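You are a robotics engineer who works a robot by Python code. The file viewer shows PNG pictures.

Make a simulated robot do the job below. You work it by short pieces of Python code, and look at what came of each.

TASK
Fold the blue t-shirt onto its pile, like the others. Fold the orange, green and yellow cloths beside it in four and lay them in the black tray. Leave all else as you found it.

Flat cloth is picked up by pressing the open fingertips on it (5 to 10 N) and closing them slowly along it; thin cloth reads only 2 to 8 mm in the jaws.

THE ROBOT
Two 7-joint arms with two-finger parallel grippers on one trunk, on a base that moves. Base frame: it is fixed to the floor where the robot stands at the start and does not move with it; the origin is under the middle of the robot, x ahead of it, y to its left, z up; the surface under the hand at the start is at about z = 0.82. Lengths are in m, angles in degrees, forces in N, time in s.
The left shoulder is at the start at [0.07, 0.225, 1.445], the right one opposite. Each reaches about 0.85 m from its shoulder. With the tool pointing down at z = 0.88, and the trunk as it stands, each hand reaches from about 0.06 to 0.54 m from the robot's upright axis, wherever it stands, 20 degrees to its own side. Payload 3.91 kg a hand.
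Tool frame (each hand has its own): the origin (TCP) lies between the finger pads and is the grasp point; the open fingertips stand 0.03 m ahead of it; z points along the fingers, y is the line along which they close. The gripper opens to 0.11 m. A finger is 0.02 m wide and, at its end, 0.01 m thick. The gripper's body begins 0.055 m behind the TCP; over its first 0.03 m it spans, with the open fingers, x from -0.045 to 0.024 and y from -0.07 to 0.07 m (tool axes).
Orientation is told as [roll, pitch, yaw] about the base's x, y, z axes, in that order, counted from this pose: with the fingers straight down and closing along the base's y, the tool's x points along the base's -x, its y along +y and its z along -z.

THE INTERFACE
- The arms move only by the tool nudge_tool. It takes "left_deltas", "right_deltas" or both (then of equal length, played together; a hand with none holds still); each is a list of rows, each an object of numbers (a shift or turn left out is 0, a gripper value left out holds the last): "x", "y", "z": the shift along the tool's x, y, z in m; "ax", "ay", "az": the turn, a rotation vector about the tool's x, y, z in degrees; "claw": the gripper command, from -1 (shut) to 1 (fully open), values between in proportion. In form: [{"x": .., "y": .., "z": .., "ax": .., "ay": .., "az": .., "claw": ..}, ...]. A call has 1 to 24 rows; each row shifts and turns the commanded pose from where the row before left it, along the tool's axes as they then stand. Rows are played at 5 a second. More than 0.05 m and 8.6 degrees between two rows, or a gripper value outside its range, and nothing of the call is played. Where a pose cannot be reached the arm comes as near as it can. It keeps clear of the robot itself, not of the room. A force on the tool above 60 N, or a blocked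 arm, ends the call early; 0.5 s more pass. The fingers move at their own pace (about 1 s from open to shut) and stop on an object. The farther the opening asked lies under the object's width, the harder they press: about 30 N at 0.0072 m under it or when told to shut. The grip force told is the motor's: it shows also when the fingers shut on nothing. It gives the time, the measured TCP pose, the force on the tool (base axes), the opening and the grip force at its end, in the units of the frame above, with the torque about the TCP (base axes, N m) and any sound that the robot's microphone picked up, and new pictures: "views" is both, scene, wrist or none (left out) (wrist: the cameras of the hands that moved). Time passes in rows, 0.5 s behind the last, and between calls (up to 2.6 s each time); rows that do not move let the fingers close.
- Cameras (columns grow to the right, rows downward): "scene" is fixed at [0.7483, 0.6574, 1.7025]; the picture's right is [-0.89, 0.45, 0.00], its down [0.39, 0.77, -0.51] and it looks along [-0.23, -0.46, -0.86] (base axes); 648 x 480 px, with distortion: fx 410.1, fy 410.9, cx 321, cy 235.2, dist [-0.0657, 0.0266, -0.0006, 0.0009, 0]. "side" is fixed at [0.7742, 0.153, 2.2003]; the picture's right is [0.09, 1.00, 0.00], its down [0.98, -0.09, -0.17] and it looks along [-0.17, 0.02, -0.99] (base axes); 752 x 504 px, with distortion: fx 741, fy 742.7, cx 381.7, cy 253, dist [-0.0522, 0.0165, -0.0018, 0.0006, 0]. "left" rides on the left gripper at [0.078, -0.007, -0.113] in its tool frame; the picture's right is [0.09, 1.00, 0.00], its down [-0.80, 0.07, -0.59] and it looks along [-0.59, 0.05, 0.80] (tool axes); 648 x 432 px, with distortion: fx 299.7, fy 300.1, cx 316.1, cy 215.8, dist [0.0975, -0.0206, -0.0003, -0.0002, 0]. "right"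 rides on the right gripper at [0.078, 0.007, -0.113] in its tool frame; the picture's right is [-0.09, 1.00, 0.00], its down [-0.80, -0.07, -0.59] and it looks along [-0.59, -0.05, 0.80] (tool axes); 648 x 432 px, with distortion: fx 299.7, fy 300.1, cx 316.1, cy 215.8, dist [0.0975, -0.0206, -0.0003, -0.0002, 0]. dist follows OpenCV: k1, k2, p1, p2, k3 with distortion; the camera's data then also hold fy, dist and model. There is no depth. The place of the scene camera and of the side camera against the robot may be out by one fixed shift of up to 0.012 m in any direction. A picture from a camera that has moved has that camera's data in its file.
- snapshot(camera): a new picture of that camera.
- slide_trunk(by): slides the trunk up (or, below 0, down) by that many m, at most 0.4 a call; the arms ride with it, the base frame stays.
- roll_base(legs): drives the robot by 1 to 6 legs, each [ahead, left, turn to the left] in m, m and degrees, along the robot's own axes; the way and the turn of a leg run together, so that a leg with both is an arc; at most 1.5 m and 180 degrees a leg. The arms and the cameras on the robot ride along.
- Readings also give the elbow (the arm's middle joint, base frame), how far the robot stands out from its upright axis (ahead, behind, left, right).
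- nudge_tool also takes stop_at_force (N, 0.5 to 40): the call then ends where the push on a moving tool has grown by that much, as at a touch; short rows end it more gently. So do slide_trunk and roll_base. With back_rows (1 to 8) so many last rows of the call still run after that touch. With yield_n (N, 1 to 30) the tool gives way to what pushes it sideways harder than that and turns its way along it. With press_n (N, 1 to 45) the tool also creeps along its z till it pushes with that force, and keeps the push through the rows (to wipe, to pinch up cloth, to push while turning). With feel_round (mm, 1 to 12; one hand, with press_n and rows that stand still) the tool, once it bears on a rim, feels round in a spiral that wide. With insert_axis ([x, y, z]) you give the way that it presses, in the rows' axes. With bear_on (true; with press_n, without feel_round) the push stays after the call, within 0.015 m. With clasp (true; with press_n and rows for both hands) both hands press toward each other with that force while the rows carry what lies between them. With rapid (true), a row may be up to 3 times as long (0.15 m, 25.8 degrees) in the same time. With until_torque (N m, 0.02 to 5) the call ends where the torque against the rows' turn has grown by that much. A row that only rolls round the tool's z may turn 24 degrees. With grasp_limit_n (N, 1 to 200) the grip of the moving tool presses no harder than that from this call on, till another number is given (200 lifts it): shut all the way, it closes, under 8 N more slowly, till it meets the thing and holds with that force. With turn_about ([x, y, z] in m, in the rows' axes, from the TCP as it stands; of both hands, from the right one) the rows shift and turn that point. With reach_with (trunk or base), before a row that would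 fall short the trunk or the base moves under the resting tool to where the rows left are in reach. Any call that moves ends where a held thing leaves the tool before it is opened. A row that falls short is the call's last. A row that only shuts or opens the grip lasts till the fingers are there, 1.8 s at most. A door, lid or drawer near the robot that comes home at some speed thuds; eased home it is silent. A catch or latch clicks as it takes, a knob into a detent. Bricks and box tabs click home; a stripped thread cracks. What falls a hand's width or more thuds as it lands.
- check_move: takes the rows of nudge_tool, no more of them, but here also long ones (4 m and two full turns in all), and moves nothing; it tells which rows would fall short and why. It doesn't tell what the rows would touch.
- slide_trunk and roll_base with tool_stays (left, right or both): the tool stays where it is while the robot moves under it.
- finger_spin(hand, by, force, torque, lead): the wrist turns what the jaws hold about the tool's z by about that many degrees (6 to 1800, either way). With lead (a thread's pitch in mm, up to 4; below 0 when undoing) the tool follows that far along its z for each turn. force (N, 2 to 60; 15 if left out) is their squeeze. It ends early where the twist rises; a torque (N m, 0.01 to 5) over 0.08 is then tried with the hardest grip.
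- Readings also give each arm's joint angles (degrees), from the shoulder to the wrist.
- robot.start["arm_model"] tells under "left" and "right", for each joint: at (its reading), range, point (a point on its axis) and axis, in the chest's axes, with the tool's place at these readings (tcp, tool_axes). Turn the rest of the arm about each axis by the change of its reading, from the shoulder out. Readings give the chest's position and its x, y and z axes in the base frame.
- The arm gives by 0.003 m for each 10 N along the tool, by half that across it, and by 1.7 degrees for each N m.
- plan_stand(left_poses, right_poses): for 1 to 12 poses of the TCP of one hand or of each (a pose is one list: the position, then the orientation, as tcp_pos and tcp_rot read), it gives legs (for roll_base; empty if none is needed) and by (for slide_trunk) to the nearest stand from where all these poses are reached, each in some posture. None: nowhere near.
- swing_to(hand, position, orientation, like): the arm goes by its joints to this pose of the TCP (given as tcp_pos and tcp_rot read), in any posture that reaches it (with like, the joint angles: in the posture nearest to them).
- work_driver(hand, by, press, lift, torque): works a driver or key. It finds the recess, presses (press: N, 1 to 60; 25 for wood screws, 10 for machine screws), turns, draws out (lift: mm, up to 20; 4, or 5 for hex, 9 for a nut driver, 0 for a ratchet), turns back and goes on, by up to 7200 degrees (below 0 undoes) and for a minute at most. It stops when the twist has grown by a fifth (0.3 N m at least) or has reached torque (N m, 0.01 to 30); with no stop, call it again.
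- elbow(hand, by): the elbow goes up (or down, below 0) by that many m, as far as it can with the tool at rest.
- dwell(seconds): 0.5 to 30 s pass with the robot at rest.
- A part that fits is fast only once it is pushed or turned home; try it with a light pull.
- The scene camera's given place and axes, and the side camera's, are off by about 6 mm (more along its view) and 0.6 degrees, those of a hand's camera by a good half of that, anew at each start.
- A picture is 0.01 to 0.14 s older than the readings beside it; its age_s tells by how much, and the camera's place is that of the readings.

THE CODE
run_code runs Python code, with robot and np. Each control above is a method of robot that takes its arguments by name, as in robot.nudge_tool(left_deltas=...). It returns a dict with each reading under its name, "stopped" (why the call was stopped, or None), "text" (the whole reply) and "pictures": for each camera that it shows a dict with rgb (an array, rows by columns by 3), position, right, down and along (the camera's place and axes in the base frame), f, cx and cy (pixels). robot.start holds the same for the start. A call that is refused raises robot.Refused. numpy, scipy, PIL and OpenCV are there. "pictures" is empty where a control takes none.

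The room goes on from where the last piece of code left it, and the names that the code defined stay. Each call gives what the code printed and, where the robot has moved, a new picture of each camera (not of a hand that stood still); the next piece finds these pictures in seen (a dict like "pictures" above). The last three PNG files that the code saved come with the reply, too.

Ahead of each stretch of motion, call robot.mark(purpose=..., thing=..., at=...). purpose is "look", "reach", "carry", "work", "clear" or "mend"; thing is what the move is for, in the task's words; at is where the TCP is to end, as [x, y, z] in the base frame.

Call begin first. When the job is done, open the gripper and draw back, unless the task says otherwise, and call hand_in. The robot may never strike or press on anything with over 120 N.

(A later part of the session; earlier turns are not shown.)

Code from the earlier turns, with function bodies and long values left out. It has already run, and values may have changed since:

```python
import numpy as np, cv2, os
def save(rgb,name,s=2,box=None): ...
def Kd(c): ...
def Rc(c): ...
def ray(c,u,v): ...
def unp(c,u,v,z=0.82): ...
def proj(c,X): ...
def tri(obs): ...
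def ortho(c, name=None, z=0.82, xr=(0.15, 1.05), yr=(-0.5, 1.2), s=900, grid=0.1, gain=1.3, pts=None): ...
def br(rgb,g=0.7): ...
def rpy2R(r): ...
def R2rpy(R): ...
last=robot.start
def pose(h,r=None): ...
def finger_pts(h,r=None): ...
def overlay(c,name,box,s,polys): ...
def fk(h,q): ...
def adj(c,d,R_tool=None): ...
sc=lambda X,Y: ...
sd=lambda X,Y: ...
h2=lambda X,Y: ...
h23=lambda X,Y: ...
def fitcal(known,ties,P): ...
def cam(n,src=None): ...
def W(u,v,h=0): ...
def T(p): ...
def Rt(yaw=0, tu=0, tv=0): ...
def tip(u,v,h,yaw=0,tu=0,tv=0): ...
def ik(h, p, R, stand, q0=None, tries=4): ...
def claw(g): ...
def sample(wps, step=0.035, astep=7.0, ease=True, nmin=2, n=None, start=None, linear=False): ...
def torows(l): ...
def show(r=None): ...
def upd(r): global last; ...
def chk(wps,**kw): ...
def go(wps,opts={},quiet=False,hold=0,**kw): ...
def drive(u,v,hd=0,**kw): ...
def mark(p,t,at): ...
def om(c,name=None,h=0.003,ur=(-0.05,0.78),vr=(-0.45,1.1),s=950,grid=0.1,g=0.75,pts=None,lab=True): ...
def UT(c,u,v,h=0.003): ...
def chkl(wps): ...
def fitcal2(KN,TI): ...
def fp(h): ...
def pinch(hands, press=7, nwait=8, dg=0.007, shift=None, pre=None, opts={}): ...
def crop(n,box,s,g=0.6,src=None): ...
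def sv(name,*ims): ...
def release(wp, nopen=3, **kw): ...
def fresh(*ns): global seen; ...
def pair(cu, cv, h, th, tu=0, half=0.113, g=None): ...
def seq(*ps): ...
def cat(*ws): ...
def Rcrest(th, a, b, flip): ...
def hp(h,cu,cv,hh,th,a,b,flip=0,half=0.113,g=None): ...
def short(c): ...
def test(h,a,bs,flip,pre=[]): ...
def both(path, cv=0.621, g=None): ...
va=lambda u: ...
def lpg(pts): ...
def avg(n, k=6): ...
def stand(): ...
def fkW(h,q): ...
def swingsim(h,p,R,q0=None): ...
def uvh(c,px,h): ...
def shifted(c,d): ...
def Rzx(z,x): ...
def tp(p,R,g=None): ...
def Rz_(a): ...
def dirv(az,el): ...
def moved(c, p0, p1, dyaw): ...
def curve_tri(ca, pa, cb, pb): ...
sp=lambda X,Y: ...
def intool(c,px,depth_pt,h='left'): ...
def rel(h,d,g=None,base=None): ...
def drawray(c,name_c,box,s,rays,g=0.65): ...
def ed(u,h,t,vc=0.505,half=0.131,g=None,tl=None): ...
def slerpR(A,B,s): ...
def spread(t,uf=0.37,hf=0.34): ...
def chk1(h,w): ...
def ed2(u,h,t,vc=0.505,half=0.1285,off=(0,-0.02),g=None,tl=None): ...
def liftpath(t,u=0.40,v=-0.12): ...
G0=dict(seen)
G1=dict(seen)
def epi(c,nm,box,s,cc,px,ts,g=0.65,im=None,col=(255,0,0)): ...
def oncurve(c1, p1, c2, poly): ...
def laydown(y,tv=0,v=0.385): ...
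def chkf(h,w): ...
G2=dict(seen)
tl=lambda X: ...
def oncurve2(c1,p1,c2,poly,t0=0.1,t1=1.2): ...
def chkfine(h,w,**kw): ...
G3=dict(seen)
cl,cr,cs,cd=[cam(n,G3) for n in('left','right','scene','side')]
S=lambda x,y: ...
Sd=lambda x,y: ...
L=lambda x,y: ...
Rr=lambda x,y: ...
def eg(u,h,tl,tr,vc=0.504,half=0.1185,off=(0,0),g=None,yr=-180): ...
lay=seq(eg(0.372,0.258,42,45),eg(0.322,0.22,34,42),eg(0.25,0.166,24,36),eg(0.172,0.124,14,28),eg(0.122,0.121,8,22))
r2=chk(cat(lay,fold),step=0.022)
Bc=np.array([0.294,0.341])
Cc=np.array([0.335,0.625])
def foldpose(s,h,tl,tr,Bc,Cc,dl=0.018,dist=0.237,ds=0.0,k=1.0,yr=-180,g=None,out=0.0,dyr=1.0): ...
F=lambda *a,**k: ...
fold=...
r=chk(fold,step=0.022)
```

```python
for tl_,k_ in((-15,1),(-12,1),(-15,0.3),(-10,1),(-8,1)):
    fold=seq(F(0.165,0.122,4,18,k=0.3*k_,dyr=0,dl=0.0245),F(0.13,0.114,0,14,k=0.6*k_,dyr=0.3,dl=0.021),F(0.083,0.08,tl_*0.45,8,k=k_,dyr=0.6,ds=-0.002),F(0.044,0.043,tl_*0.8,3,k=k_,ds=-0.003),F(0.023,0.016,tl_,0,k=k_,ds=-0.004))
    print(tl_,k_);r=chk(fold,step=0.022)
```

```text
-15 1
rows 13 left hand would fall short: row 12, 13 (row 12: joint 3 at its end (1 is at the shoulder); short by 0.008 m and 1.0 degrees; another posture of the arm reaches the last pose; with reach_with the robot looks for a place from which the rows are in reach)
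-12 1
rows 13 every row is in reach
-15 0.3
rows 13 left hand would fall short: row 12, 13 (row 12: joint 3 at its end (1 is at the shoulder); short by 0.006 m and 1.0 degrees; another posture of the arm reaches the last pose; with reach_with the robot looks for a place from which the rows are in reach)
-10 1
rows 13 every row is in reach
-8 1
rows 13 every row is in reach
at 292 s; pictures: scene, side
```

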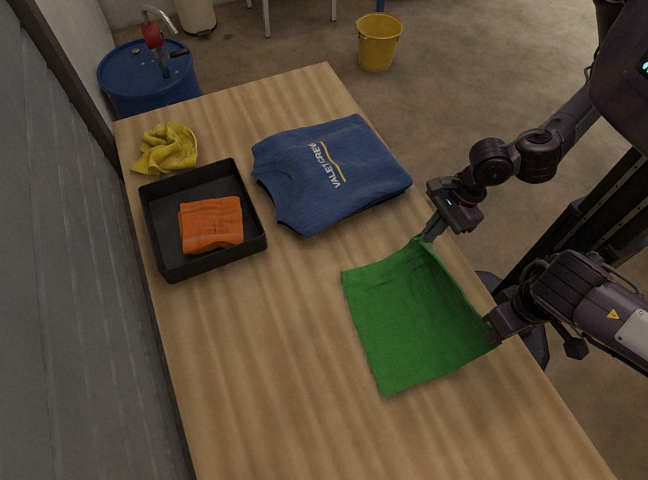

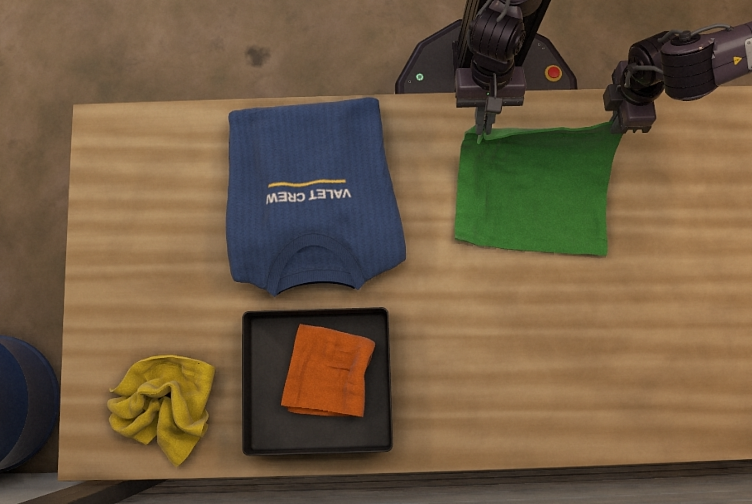

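```python
tl_=-10
fold=seq(F(0.165,0.122,4,18,k=0.3,dyr=0,dl=0.0245),F(0.13,0.114,0,14,k=0.6,dyr=0.3,dl=0.021),F(0.083,0.08,tl_*0.45,8,dyr=0.6,ds=-0.002),F(0.044,0.043,tl_*0.8,3,ds=-0.003),F(0.023,0.016,tl_,0,ds=-0.004))
mark('work','green cloth',fold['right'][-1][0])
r=go(fold,step=0.02)
for n in('scene','side'): avg(n,4)
sv('a.png',om(cam('side'),None,0.006,(0.05,0.45),(0.28,0.76),1900,0.05),om(cam('scene'),None,0.006,(0.05,0.45),(0.28,0.76),1900,0.05))
```

```text
rows 14
left tip(T) [0.3106 0.6086 0.0133] rot [-10.2, -0.3, -101.7] F [0.2, 0.3, 0.2] gap 0.0031 29.7 q [60, -12, -142, 16, -52, 35, 40] elb h 0.47
right tip(T) [0.2798 0.3754 0.0162] rot [0.3, 0.4, 168.3] F [0.2, 1.9, -0.7] gap 0.0039 30.8 q [9, -9, -10, 67, 29, -75, 171] elb h 0.34
t 296.4 stopped None base [0.0387, 0.52, -3.3] chest z 1.4473
["left joints allow a turn about the tool's z of: [220.0, -130.0]", "right joints allow a turn about the tool's z of: [0.0, -360.0]"]
at 296 s; pictures: scene, right, left, side, a.png
```

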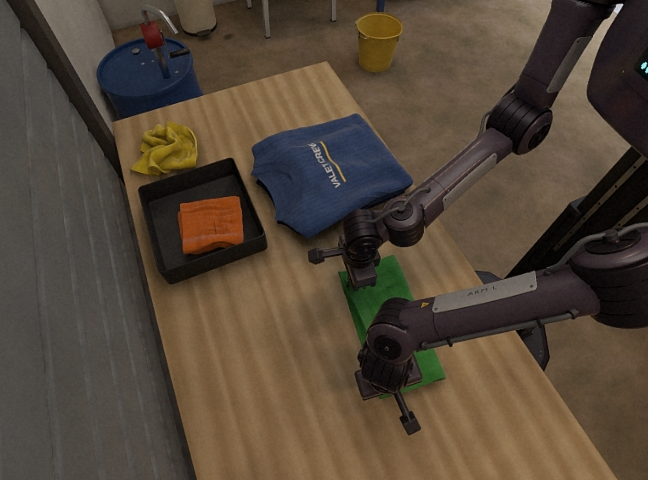

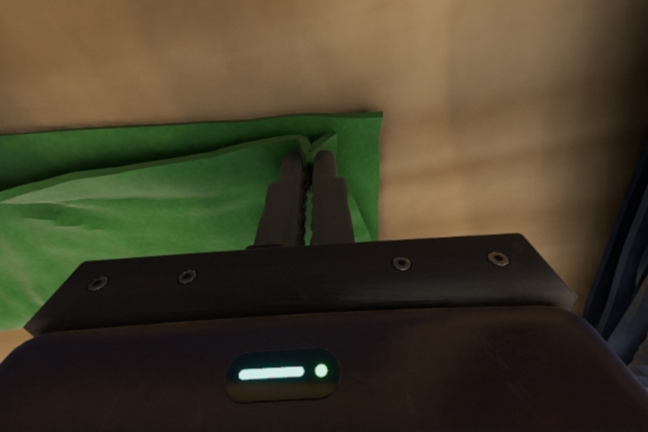

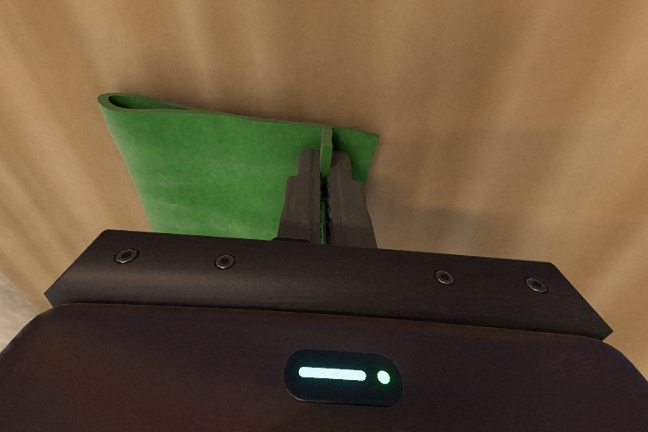

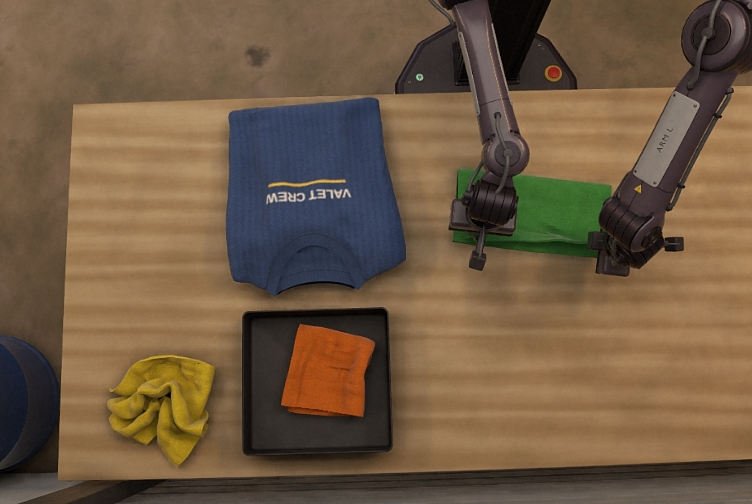

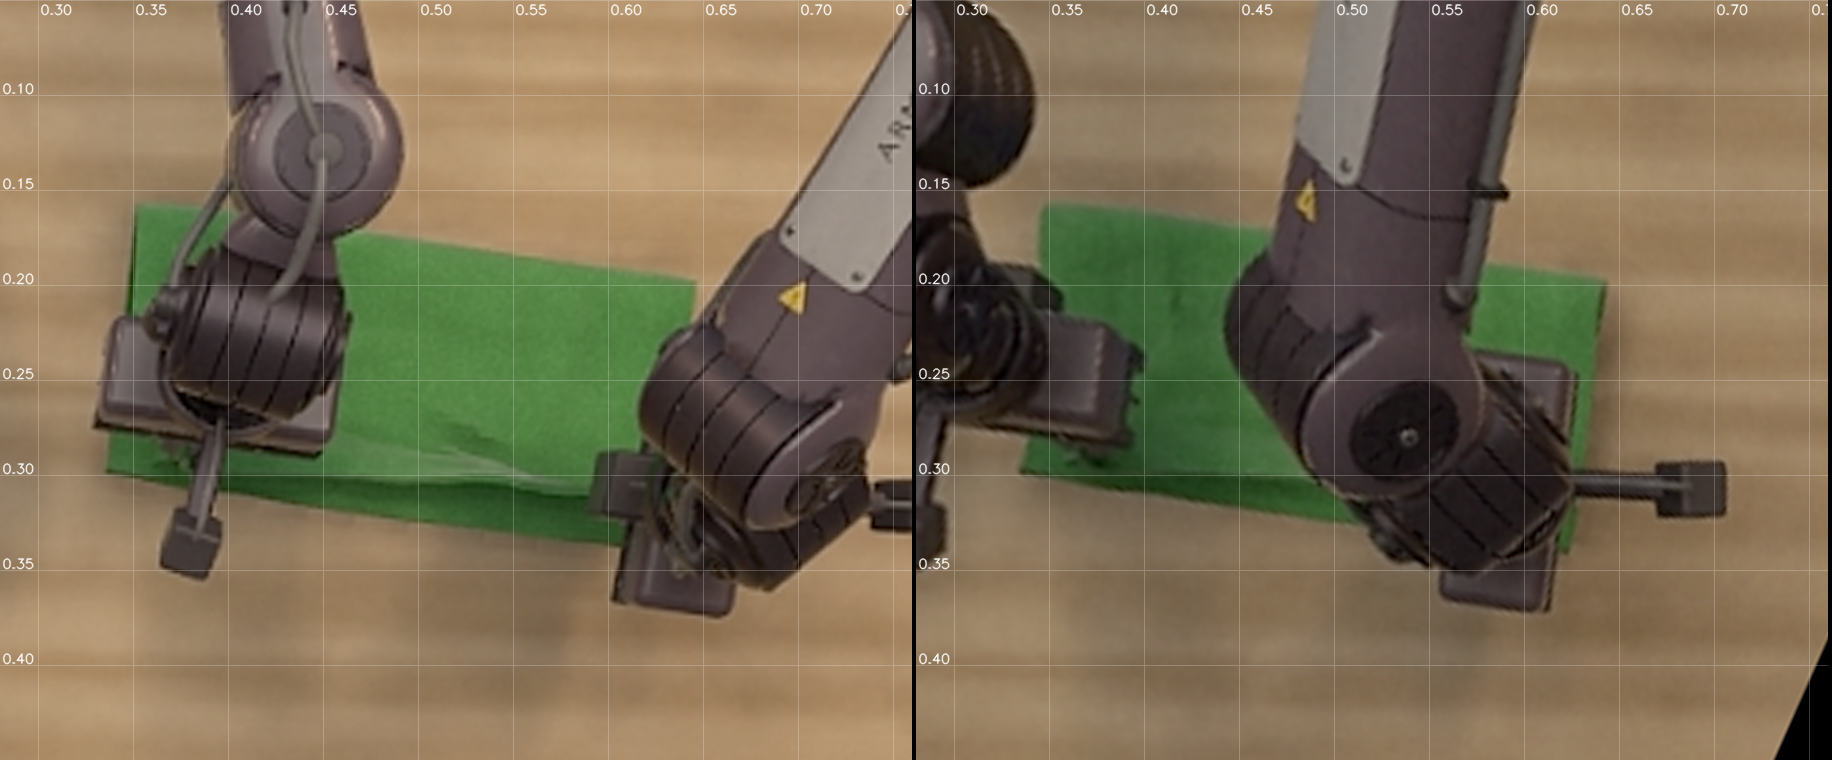

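```python
avg('side',8);avg('scene',8)
sv('a.png',om(cam('side'),None,0.005,(0.46,0.72),(-0.35,-0.07),3300,0.05),om(cam('scene'),None,0.005,(0.46,0.72),(-0.35,-0.07),3300,0.05))
sv('b.png',crop('side',(95,340,230,475),6.5),crop('scene',(120,110,215,190),10))
sv('c.png',crop('right',(260,0,400,60),7,src=G0),crop('right',(175,130,255,210),8,src=G2))
```

```text
at 296 s; pictures: a.png, b.png, c.png
```

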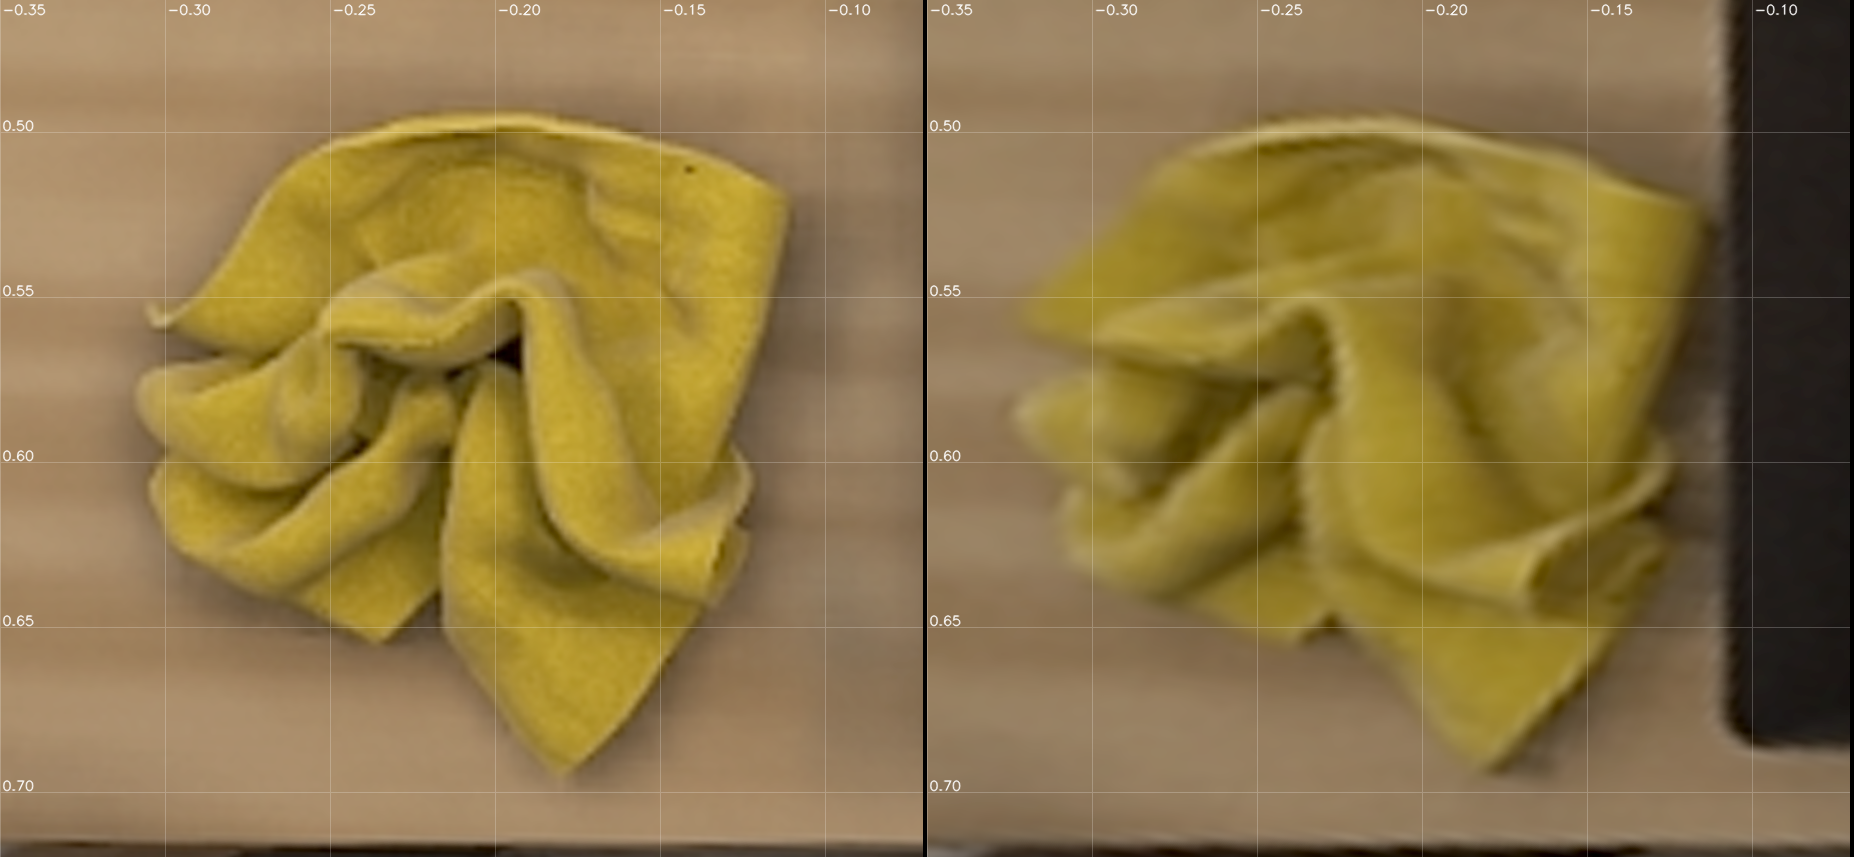

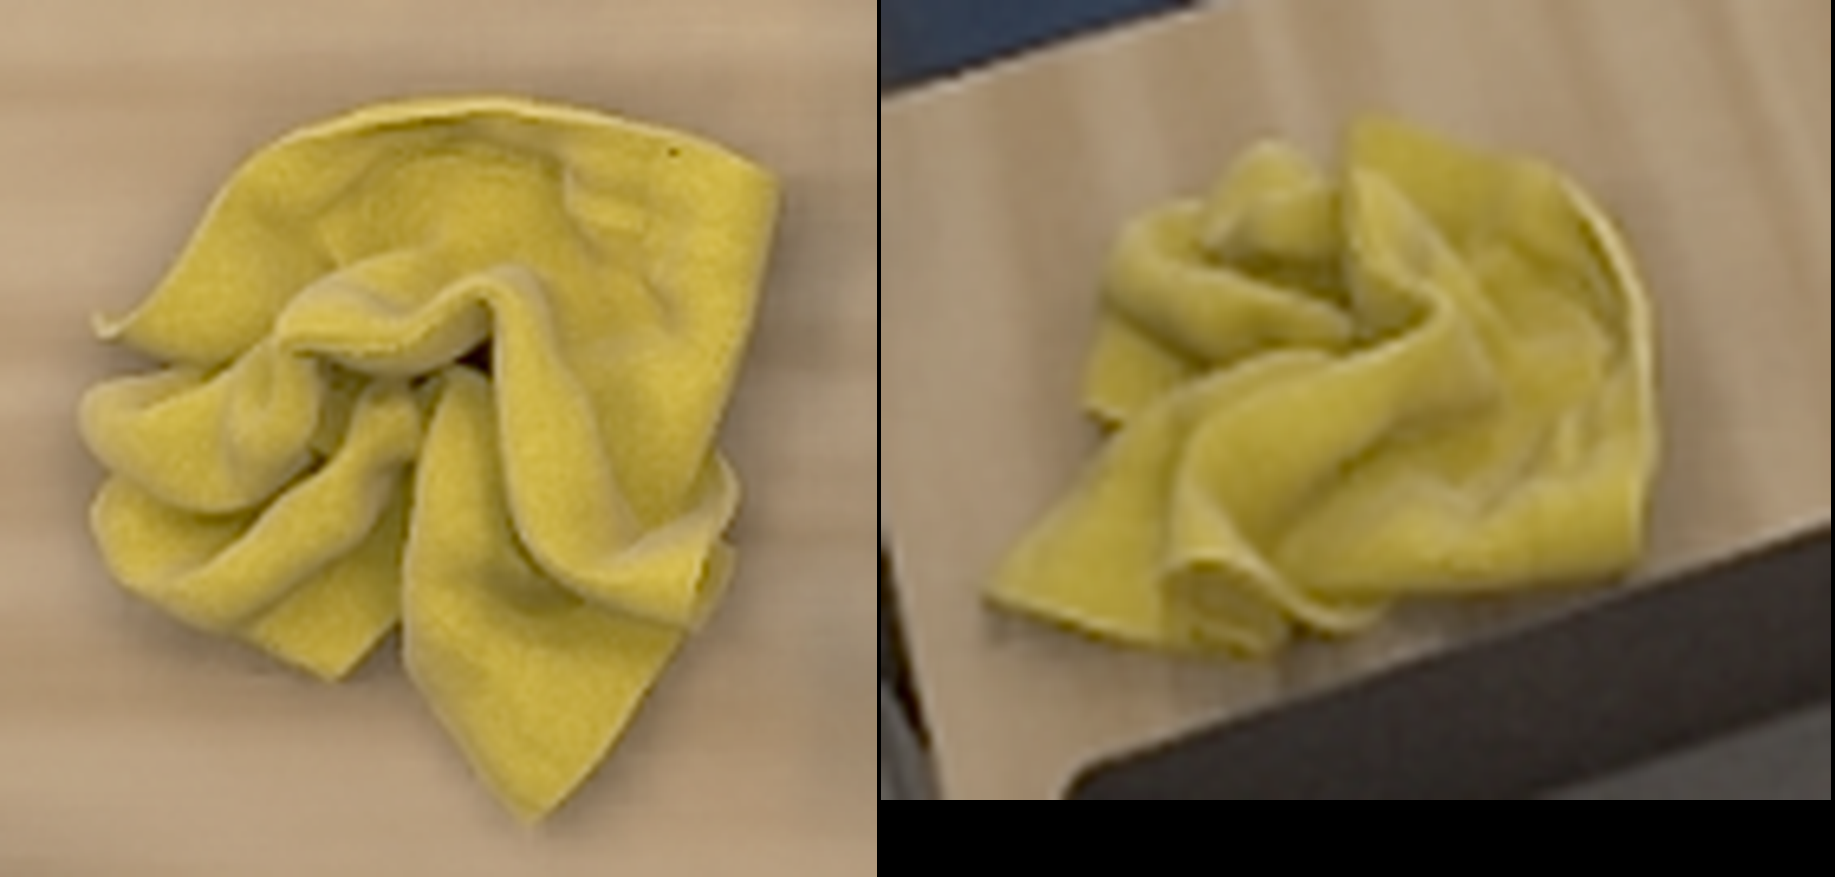

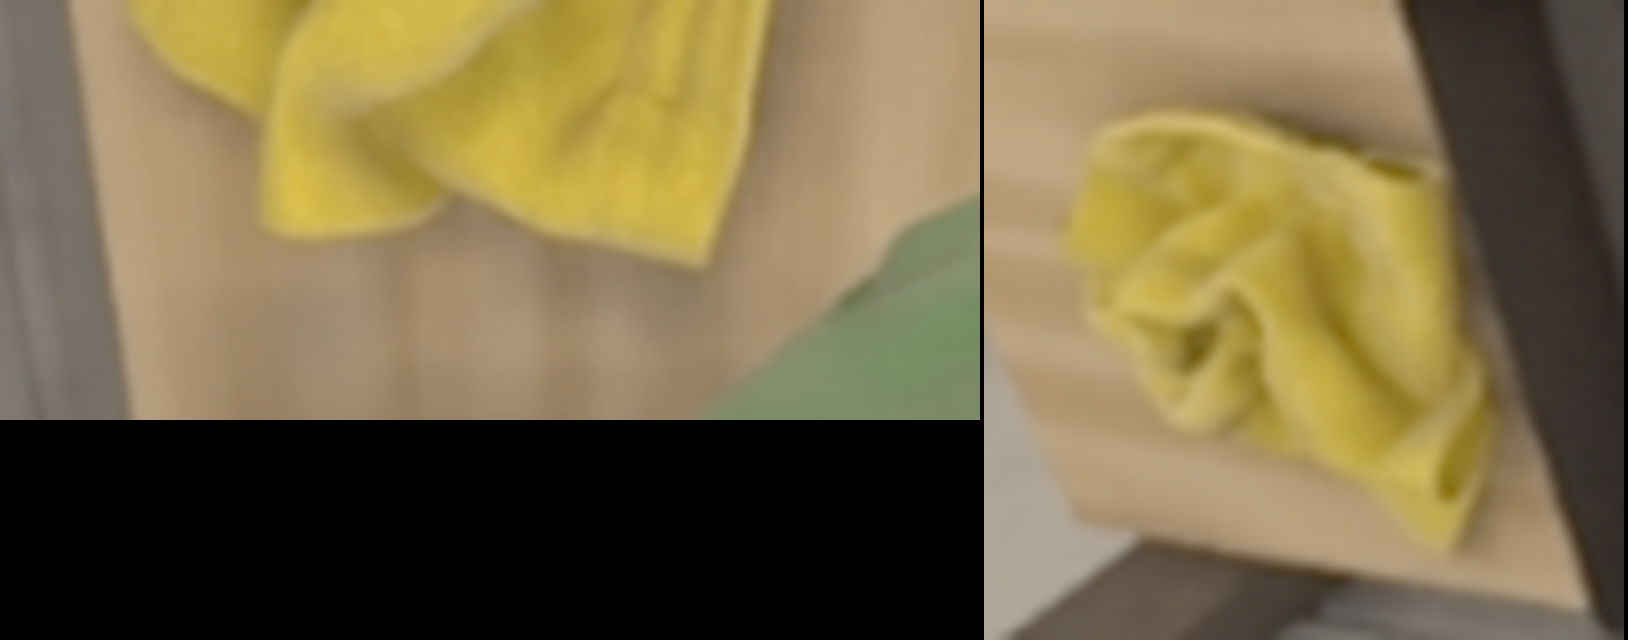

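```python
Bc=np.array([0.298,0.337]);Cc=np.array([0.339,0.622]);e=(Cc-Bc)/np.linalg.norm(Cc-Bc);nn=np.array([-e[1],e[0]]);a=-np.degrees(np.arctan2(e[0],e[1]));print(a)
pl=T(pose('left')[0]+pose('left')[1][:,2]*0.03)[:2];pr=T(pose('right')[0]+pose('right')[1][:,2]*0.03)[:2]
RL_=pose('left')[1];RR_=pose('right')[1]
mid=(Bc+Cc)/2+nn*0.071;print(mid)
wp={'left':[tp((*(pl-nn*0.004),0.015),RL_,0.03),tp((*(pl-nn*0.005+e*0.022),0.016),RL_,0.03),tp((*(pl-nn*0.003+e*0.045),0.024),Rz_(a)@Rt(-88,-5),0.03),tp((0.29,0.62,0.075),Rt(a-62,0),0.04),tp((*mid,0.06),Rt(a,0),0.052)],
    'right':[tp((*(pr-nn*0.004),0.016),RR_,0.03),tp((*(pr-nn*0.004-e*0.01),0.022),RR_,0.03),tp((*(pr-nn*0.004-e*0.018),0.06),Rt(-185,0),0.03),tp((0.275,0.30,0.15),Rt(-160,5),0.035),tp((0.28,0.22,0.20),Rt(-105,12),0.04)]}
r=chk({h:w[1:] for h,w in wp.items()},step=0.025,astep=7.5)
if 'every row' in r['text']:
    mark('clear','green cloth',wp['left'][-1][0])
    r=release(wp,nopen=3,step=0.025,astep=7.5)
    for n in('scene','side'): avg(n,4)
    fresh('left')
    sv('a.png',om(cam('side'),None,0.006,(0.05,0.45),(0.28,0.76),1900,0.05),om(cam('scene'),None,0.006,(0.05,0.45),(0.28,0.76),1900,0.05))
    sv('b.png',om(cam('left'),None,0.006,(0.05,0.45),(0.28,0.76),1900,0.05))
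```

```text
-8.18638502712644
[0.24822348 0.48960996]
rows 17 every row is in reach
left tip(T) [0.2461 0.4921 0.0614] rot [0.3, 0.0, -12.0] F [-0.1, 1.2, -0.7] gap 0.0524 0.0 q [58, 2, -95, 57, -66, -24, 133] elb h 0.46
right tip(T) [0.2816 0.2201 0.1998] rot [11.4, 3.2, -108.3] F [0.7, 0.2, -2.0] gap 0.0389 0.1 q [0, 0, 8, 108, 13, -96, 84] elb h 0.33
t 301.8 stopped None base [0.0387, 0.5199, -3.3] chest z 1.4467
at 302 s; pictures: scene, right, left, side, a.png, b.png
```

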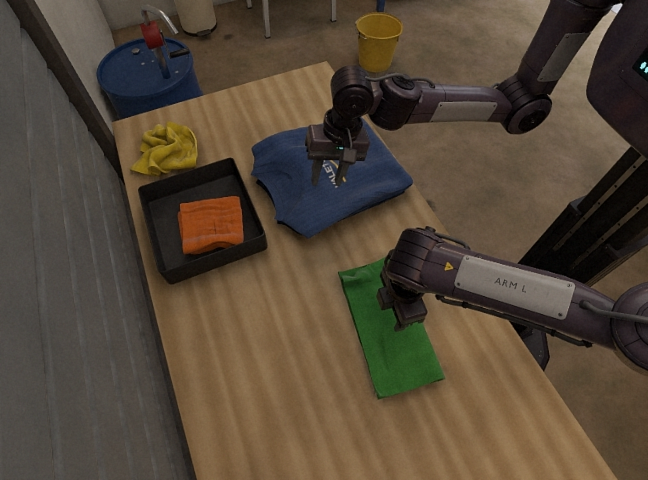

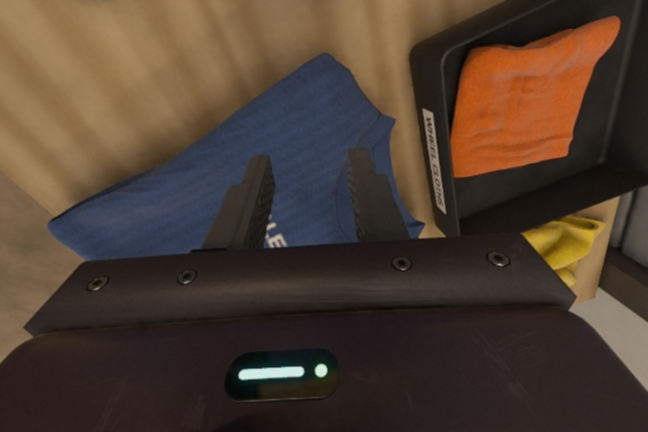

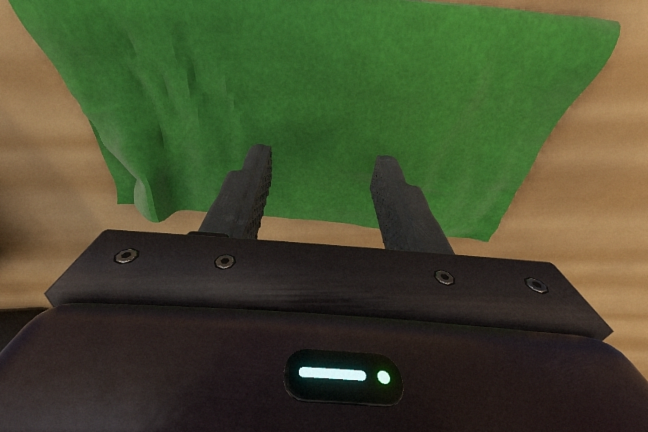

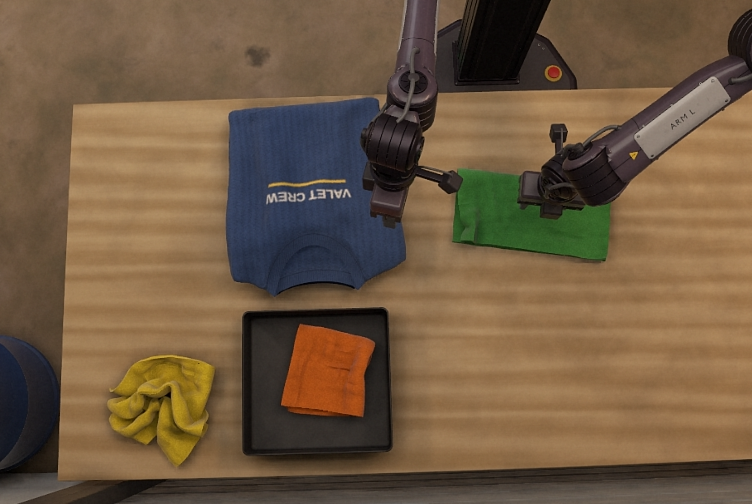

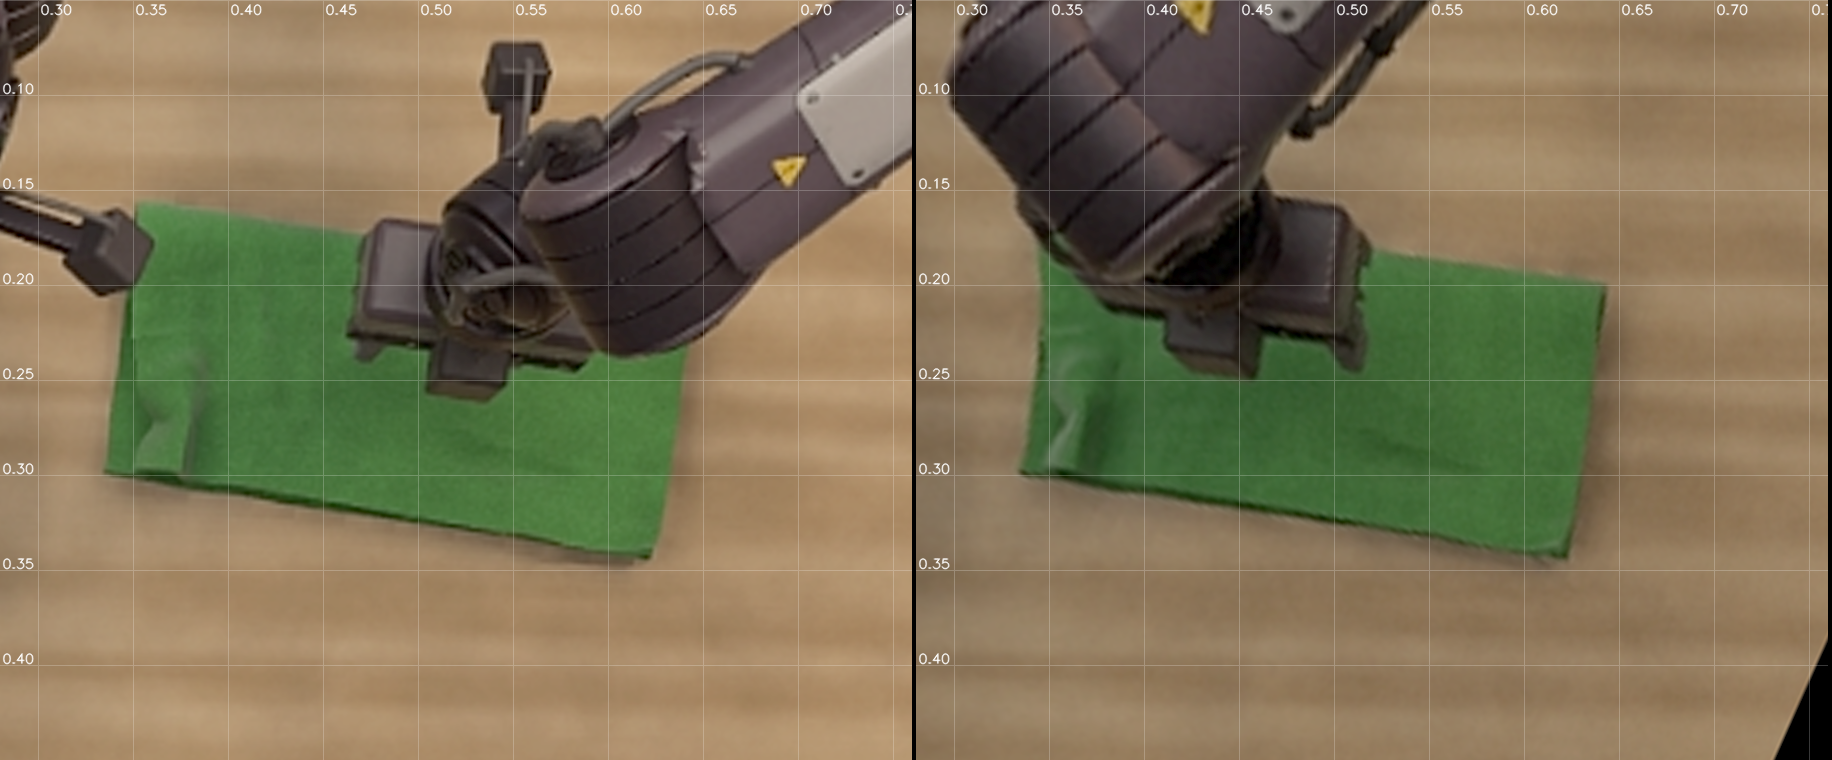

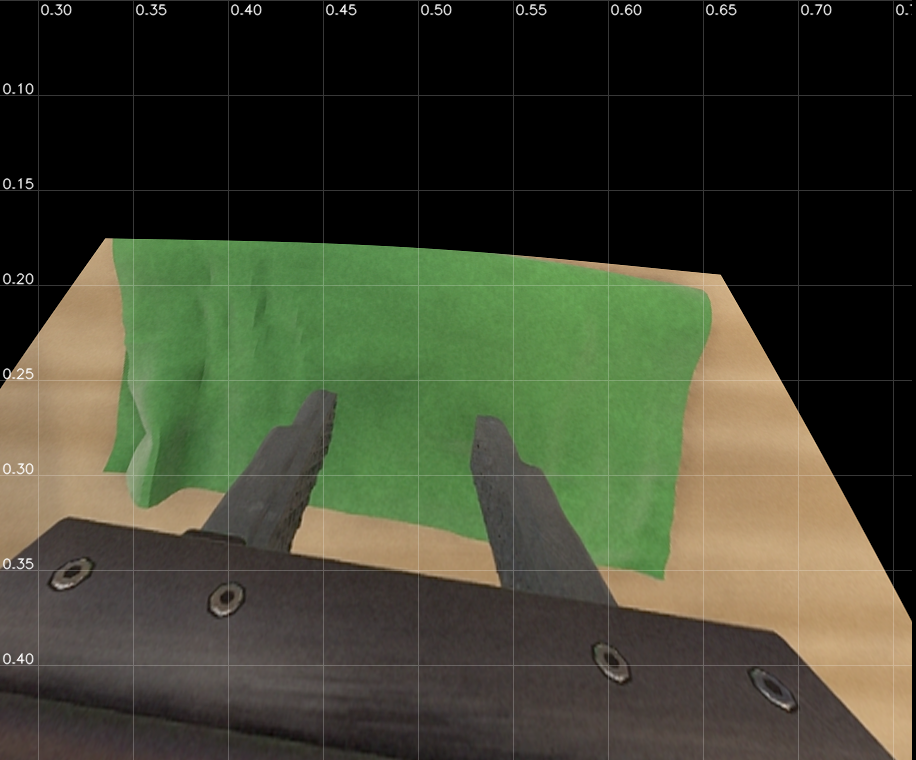

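```python
mid=np.array([0.2485,0.4885])
w=[tp((*mid,0.019),Rt(a,0),0.052)]
mark('reach','green cloth',tip(*mid,0.006,a)[0])
r=go({'left':w},step=0.02,quiet=True)
r=pinch(['left'],press=8,nwait=8)
fresh('left')
sv('a.png',crop('left',(0,0,648,300),2))
```

```text
left tip(T) [0.2492 0.4868 0.0081] rot [-0.3, -0.1, -11.9] F [-0.2, -0.1, 7.5] gap 0.0087 23.6 q [53, -4, -97, 42, -58, -21, 124] elb h 0.44
right tip(T) [0.2813 0.2198 0.2001] rot [11.4, 3.3, -108.4] F [0.5, -0.1, -2.1] gap 0.0389 0.0 q [0, 0, 8, 108, 13, -96, 84] elb h 0.33
t 307.8 stopped None base [0.0387, 0.5199, -3.3] chest z 1.4467
["left joints allow a turn about the tool's z of: [330.0, -130.0]"]
at 308 s; pictures: scene, left, side, a.png
```

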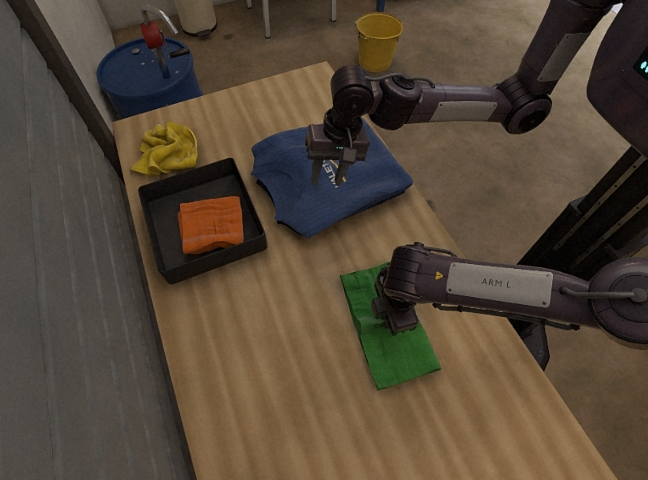

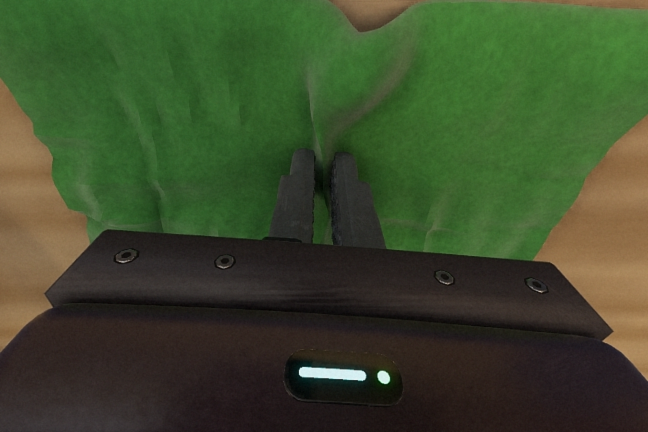

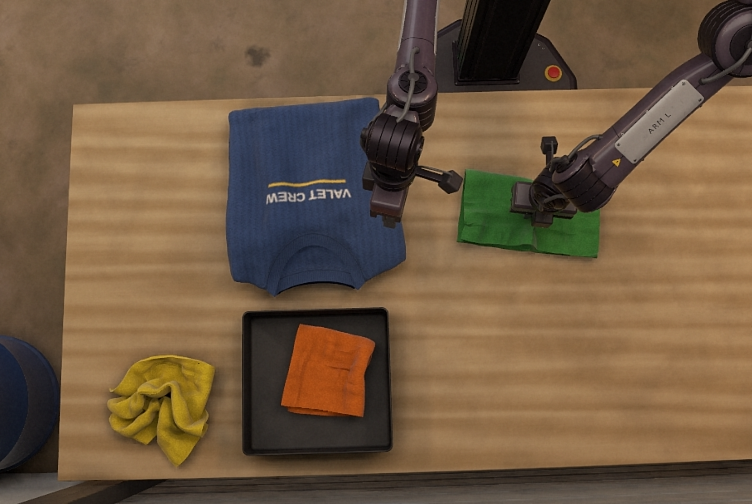

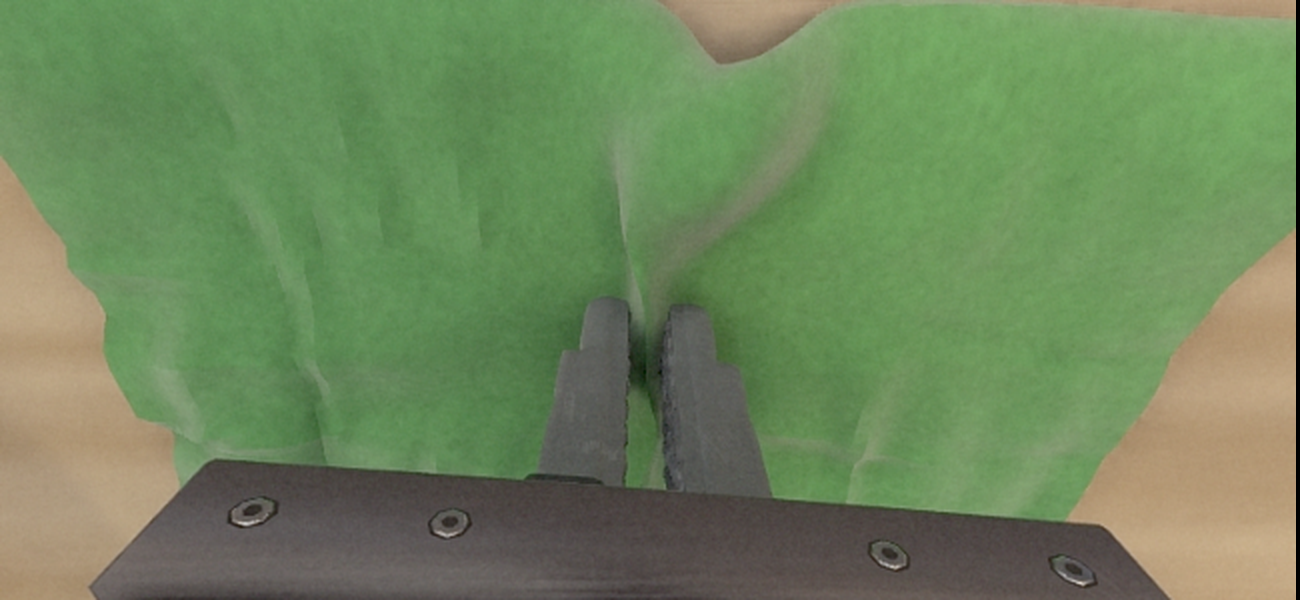

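```python
print([k for k in last.keys()]);print(last.get('stands out'), [l for l in last['text'].split('\n') if 'stands' in l or 'trunk' in l])
for bu,bv in((-0.09,0.0),(-0.07,-0.01),(-0.05,-0.02)):
  for dz in(0,0.06,0.12,0.18):
    st=(bu,bv,0,1.447-dz);out=[]
    for h,(p,R),q0 in(('left',tip(0.61,0.09,0.175,-96,0),[50,10,-60,50,-30,-40,40]),('left',tip(0.61,0.09,0.175,-96,10),[50,10,-60,50,-30,-40,40]),('left',tip(0.53,0.085,0.10,-96,-5),[50,10,-60,50,-30,-40,40]),('left',tip(0.48,0.085,0.04,-96,10),[50,10,-60,50,-30,-40,40]),('right',tip(0.555,-0.29,0.005,-36,10),[30,5,0,50,0,-60,20]),('right',tip(0.555,-0.29,0.005,-36,25),[30,5,0,50,0,-60,20])):
        e_,q,el=ik(h,p,R,st,q0=q0,tries=2);out.append('%4.0f/%3.0f'%(e_,q[3]))
    print(bu,dz,out)
```

```text
['stopped', 'text', 'time_s', 'left_tcp_pos', 'left_tcp_rot', 'left_force', 'left_torque', 'left_finger_gap', 'left_finger_force', 'left_joint angles', 'left_elbow', 'right_tcp_pos', 'right_tcp_rot', 'right_force', 'right_torque', 'right_finger_gap', 'right_finger_force', 'right_joint angles', 'right_elbow', 'trunk travel left (down, up)', 'robot x, y, heading', 'stands out', 'chest position', 'chest axes', 'pictures', 'arm_model', "left joints allow a turn about the tool's z of", "right joints allow a turn about the tool's z of", 'left_mean force', 'right_mean force']
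[0.53, 0.26, 0.28, 0.34] ['trunk travel left (down, up): [-0.942, -0.002]', 'stands out: [0.53, 0.26, 0.28, 0.34]']
-0.09 0 ['  12/  7', '   0/ 10', '   0/  8', '   0/ 42', '   9/  7', '   0/ 34']
-0.09 0.06 ['   2/  7', '   0/ 10', '   0/  9', '   0/ 55', '   0/ 37', '   0/ 55']
-0.09 0.12 ['   0/ 10', '   0/  9', '   0/ 23', '   0/ 62', '   0/ 53', '   0/ 68']
-0.09 0.18 ['   0/  9', '   0/ 16', '   0/ 23', '   0/ 70', '   0/ 63', '   0/ 77']
-0.07 0 ['   1/  7', '   0/ 14', '   0/ 10', '   0/ 51', '   0/ 20', '   0/ 44']
-0.07 0.06 ['   0/  9', '   0/ 22', '   0/ 12', '   0/ 62', '   0/ 47', '   0/ 62']
-0.07 0.12 ['   0/  7', '   0/ 27', '   0/ 29', '   0/ 70', '   0/ 61', '   0/ 74']
-0.07 0.18 ['   5/ 24', '   0/ 35', '   0/ 42', '   0/ 77', '   0/ 70', '   0/ 83']
-0.05 0 ['   0/ 10', '   0/ 30', '   0/ 15', '   0/ 59', '   0/ 36', '   0/ 52']
-0.05 0.06 ['   0/  7', '   0/ 37', '   0/ 27', '   0/ 69', '   0/ 55', '   0/ 68']
-0.05 0.12 ['   0/ 24', '   0/ 44', '   0/ 45', '   0/ 77', '   0/ 67', '   0/ 79']
-0.05 0.18 ['   0/ 27', '   0/ 49', '   0/ 54', '   0/ 84', '   0/ 76', '   0/ 88']
at 308 s; pictures: none, as the robot has not moved
```

```python
fresh('scene','side')
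sv('a.png',crop('side',(380,0,600,120),6,src=G2))
sv('b.png',crop('scene',(450,130,648,400),3.5,src=G1))
cd=cam('side',G2);cs=cam('scene',G1)
im=crop('scene',(450,130,648,400),3.5,src=G1).copy()
for du,col in((0.0,(255,0,0)),(-0.05,(0,255,0)),(-0.1,(0,0,255))):
  for dv in(-0.07,0.07):
    for h in np.arange(-0.6,0.4,0.1):
        uv=(proj(cs,W(-0.198+du,0.508+dv,h))[0]+0.5-[450,130])*3.5;cv2.circle(im,tuple(int(x) for x in uv),3,col,-1)
im2=crop('side',(380,0,600,120),4,src=G2).copy()
for du,col in((0.0,(255,0,0)),(-0.05,(0,255,0)),(-0.1,(0,0,255))):
  for dv in(-0.07,0.07):
    for h in np.arange(-0.6,0.4,0.1):
        uv=(proj(cd,W(-0.198+du,0.508+dv,h))[0]+0.5-[380,0])*4;cv2.circle(im2,tuple(int(x) for x in uv),3,col,-1)
sv('c.png',im,im2)
```

```text
at 308 s; pictures: a.png, b.png, c.png
```

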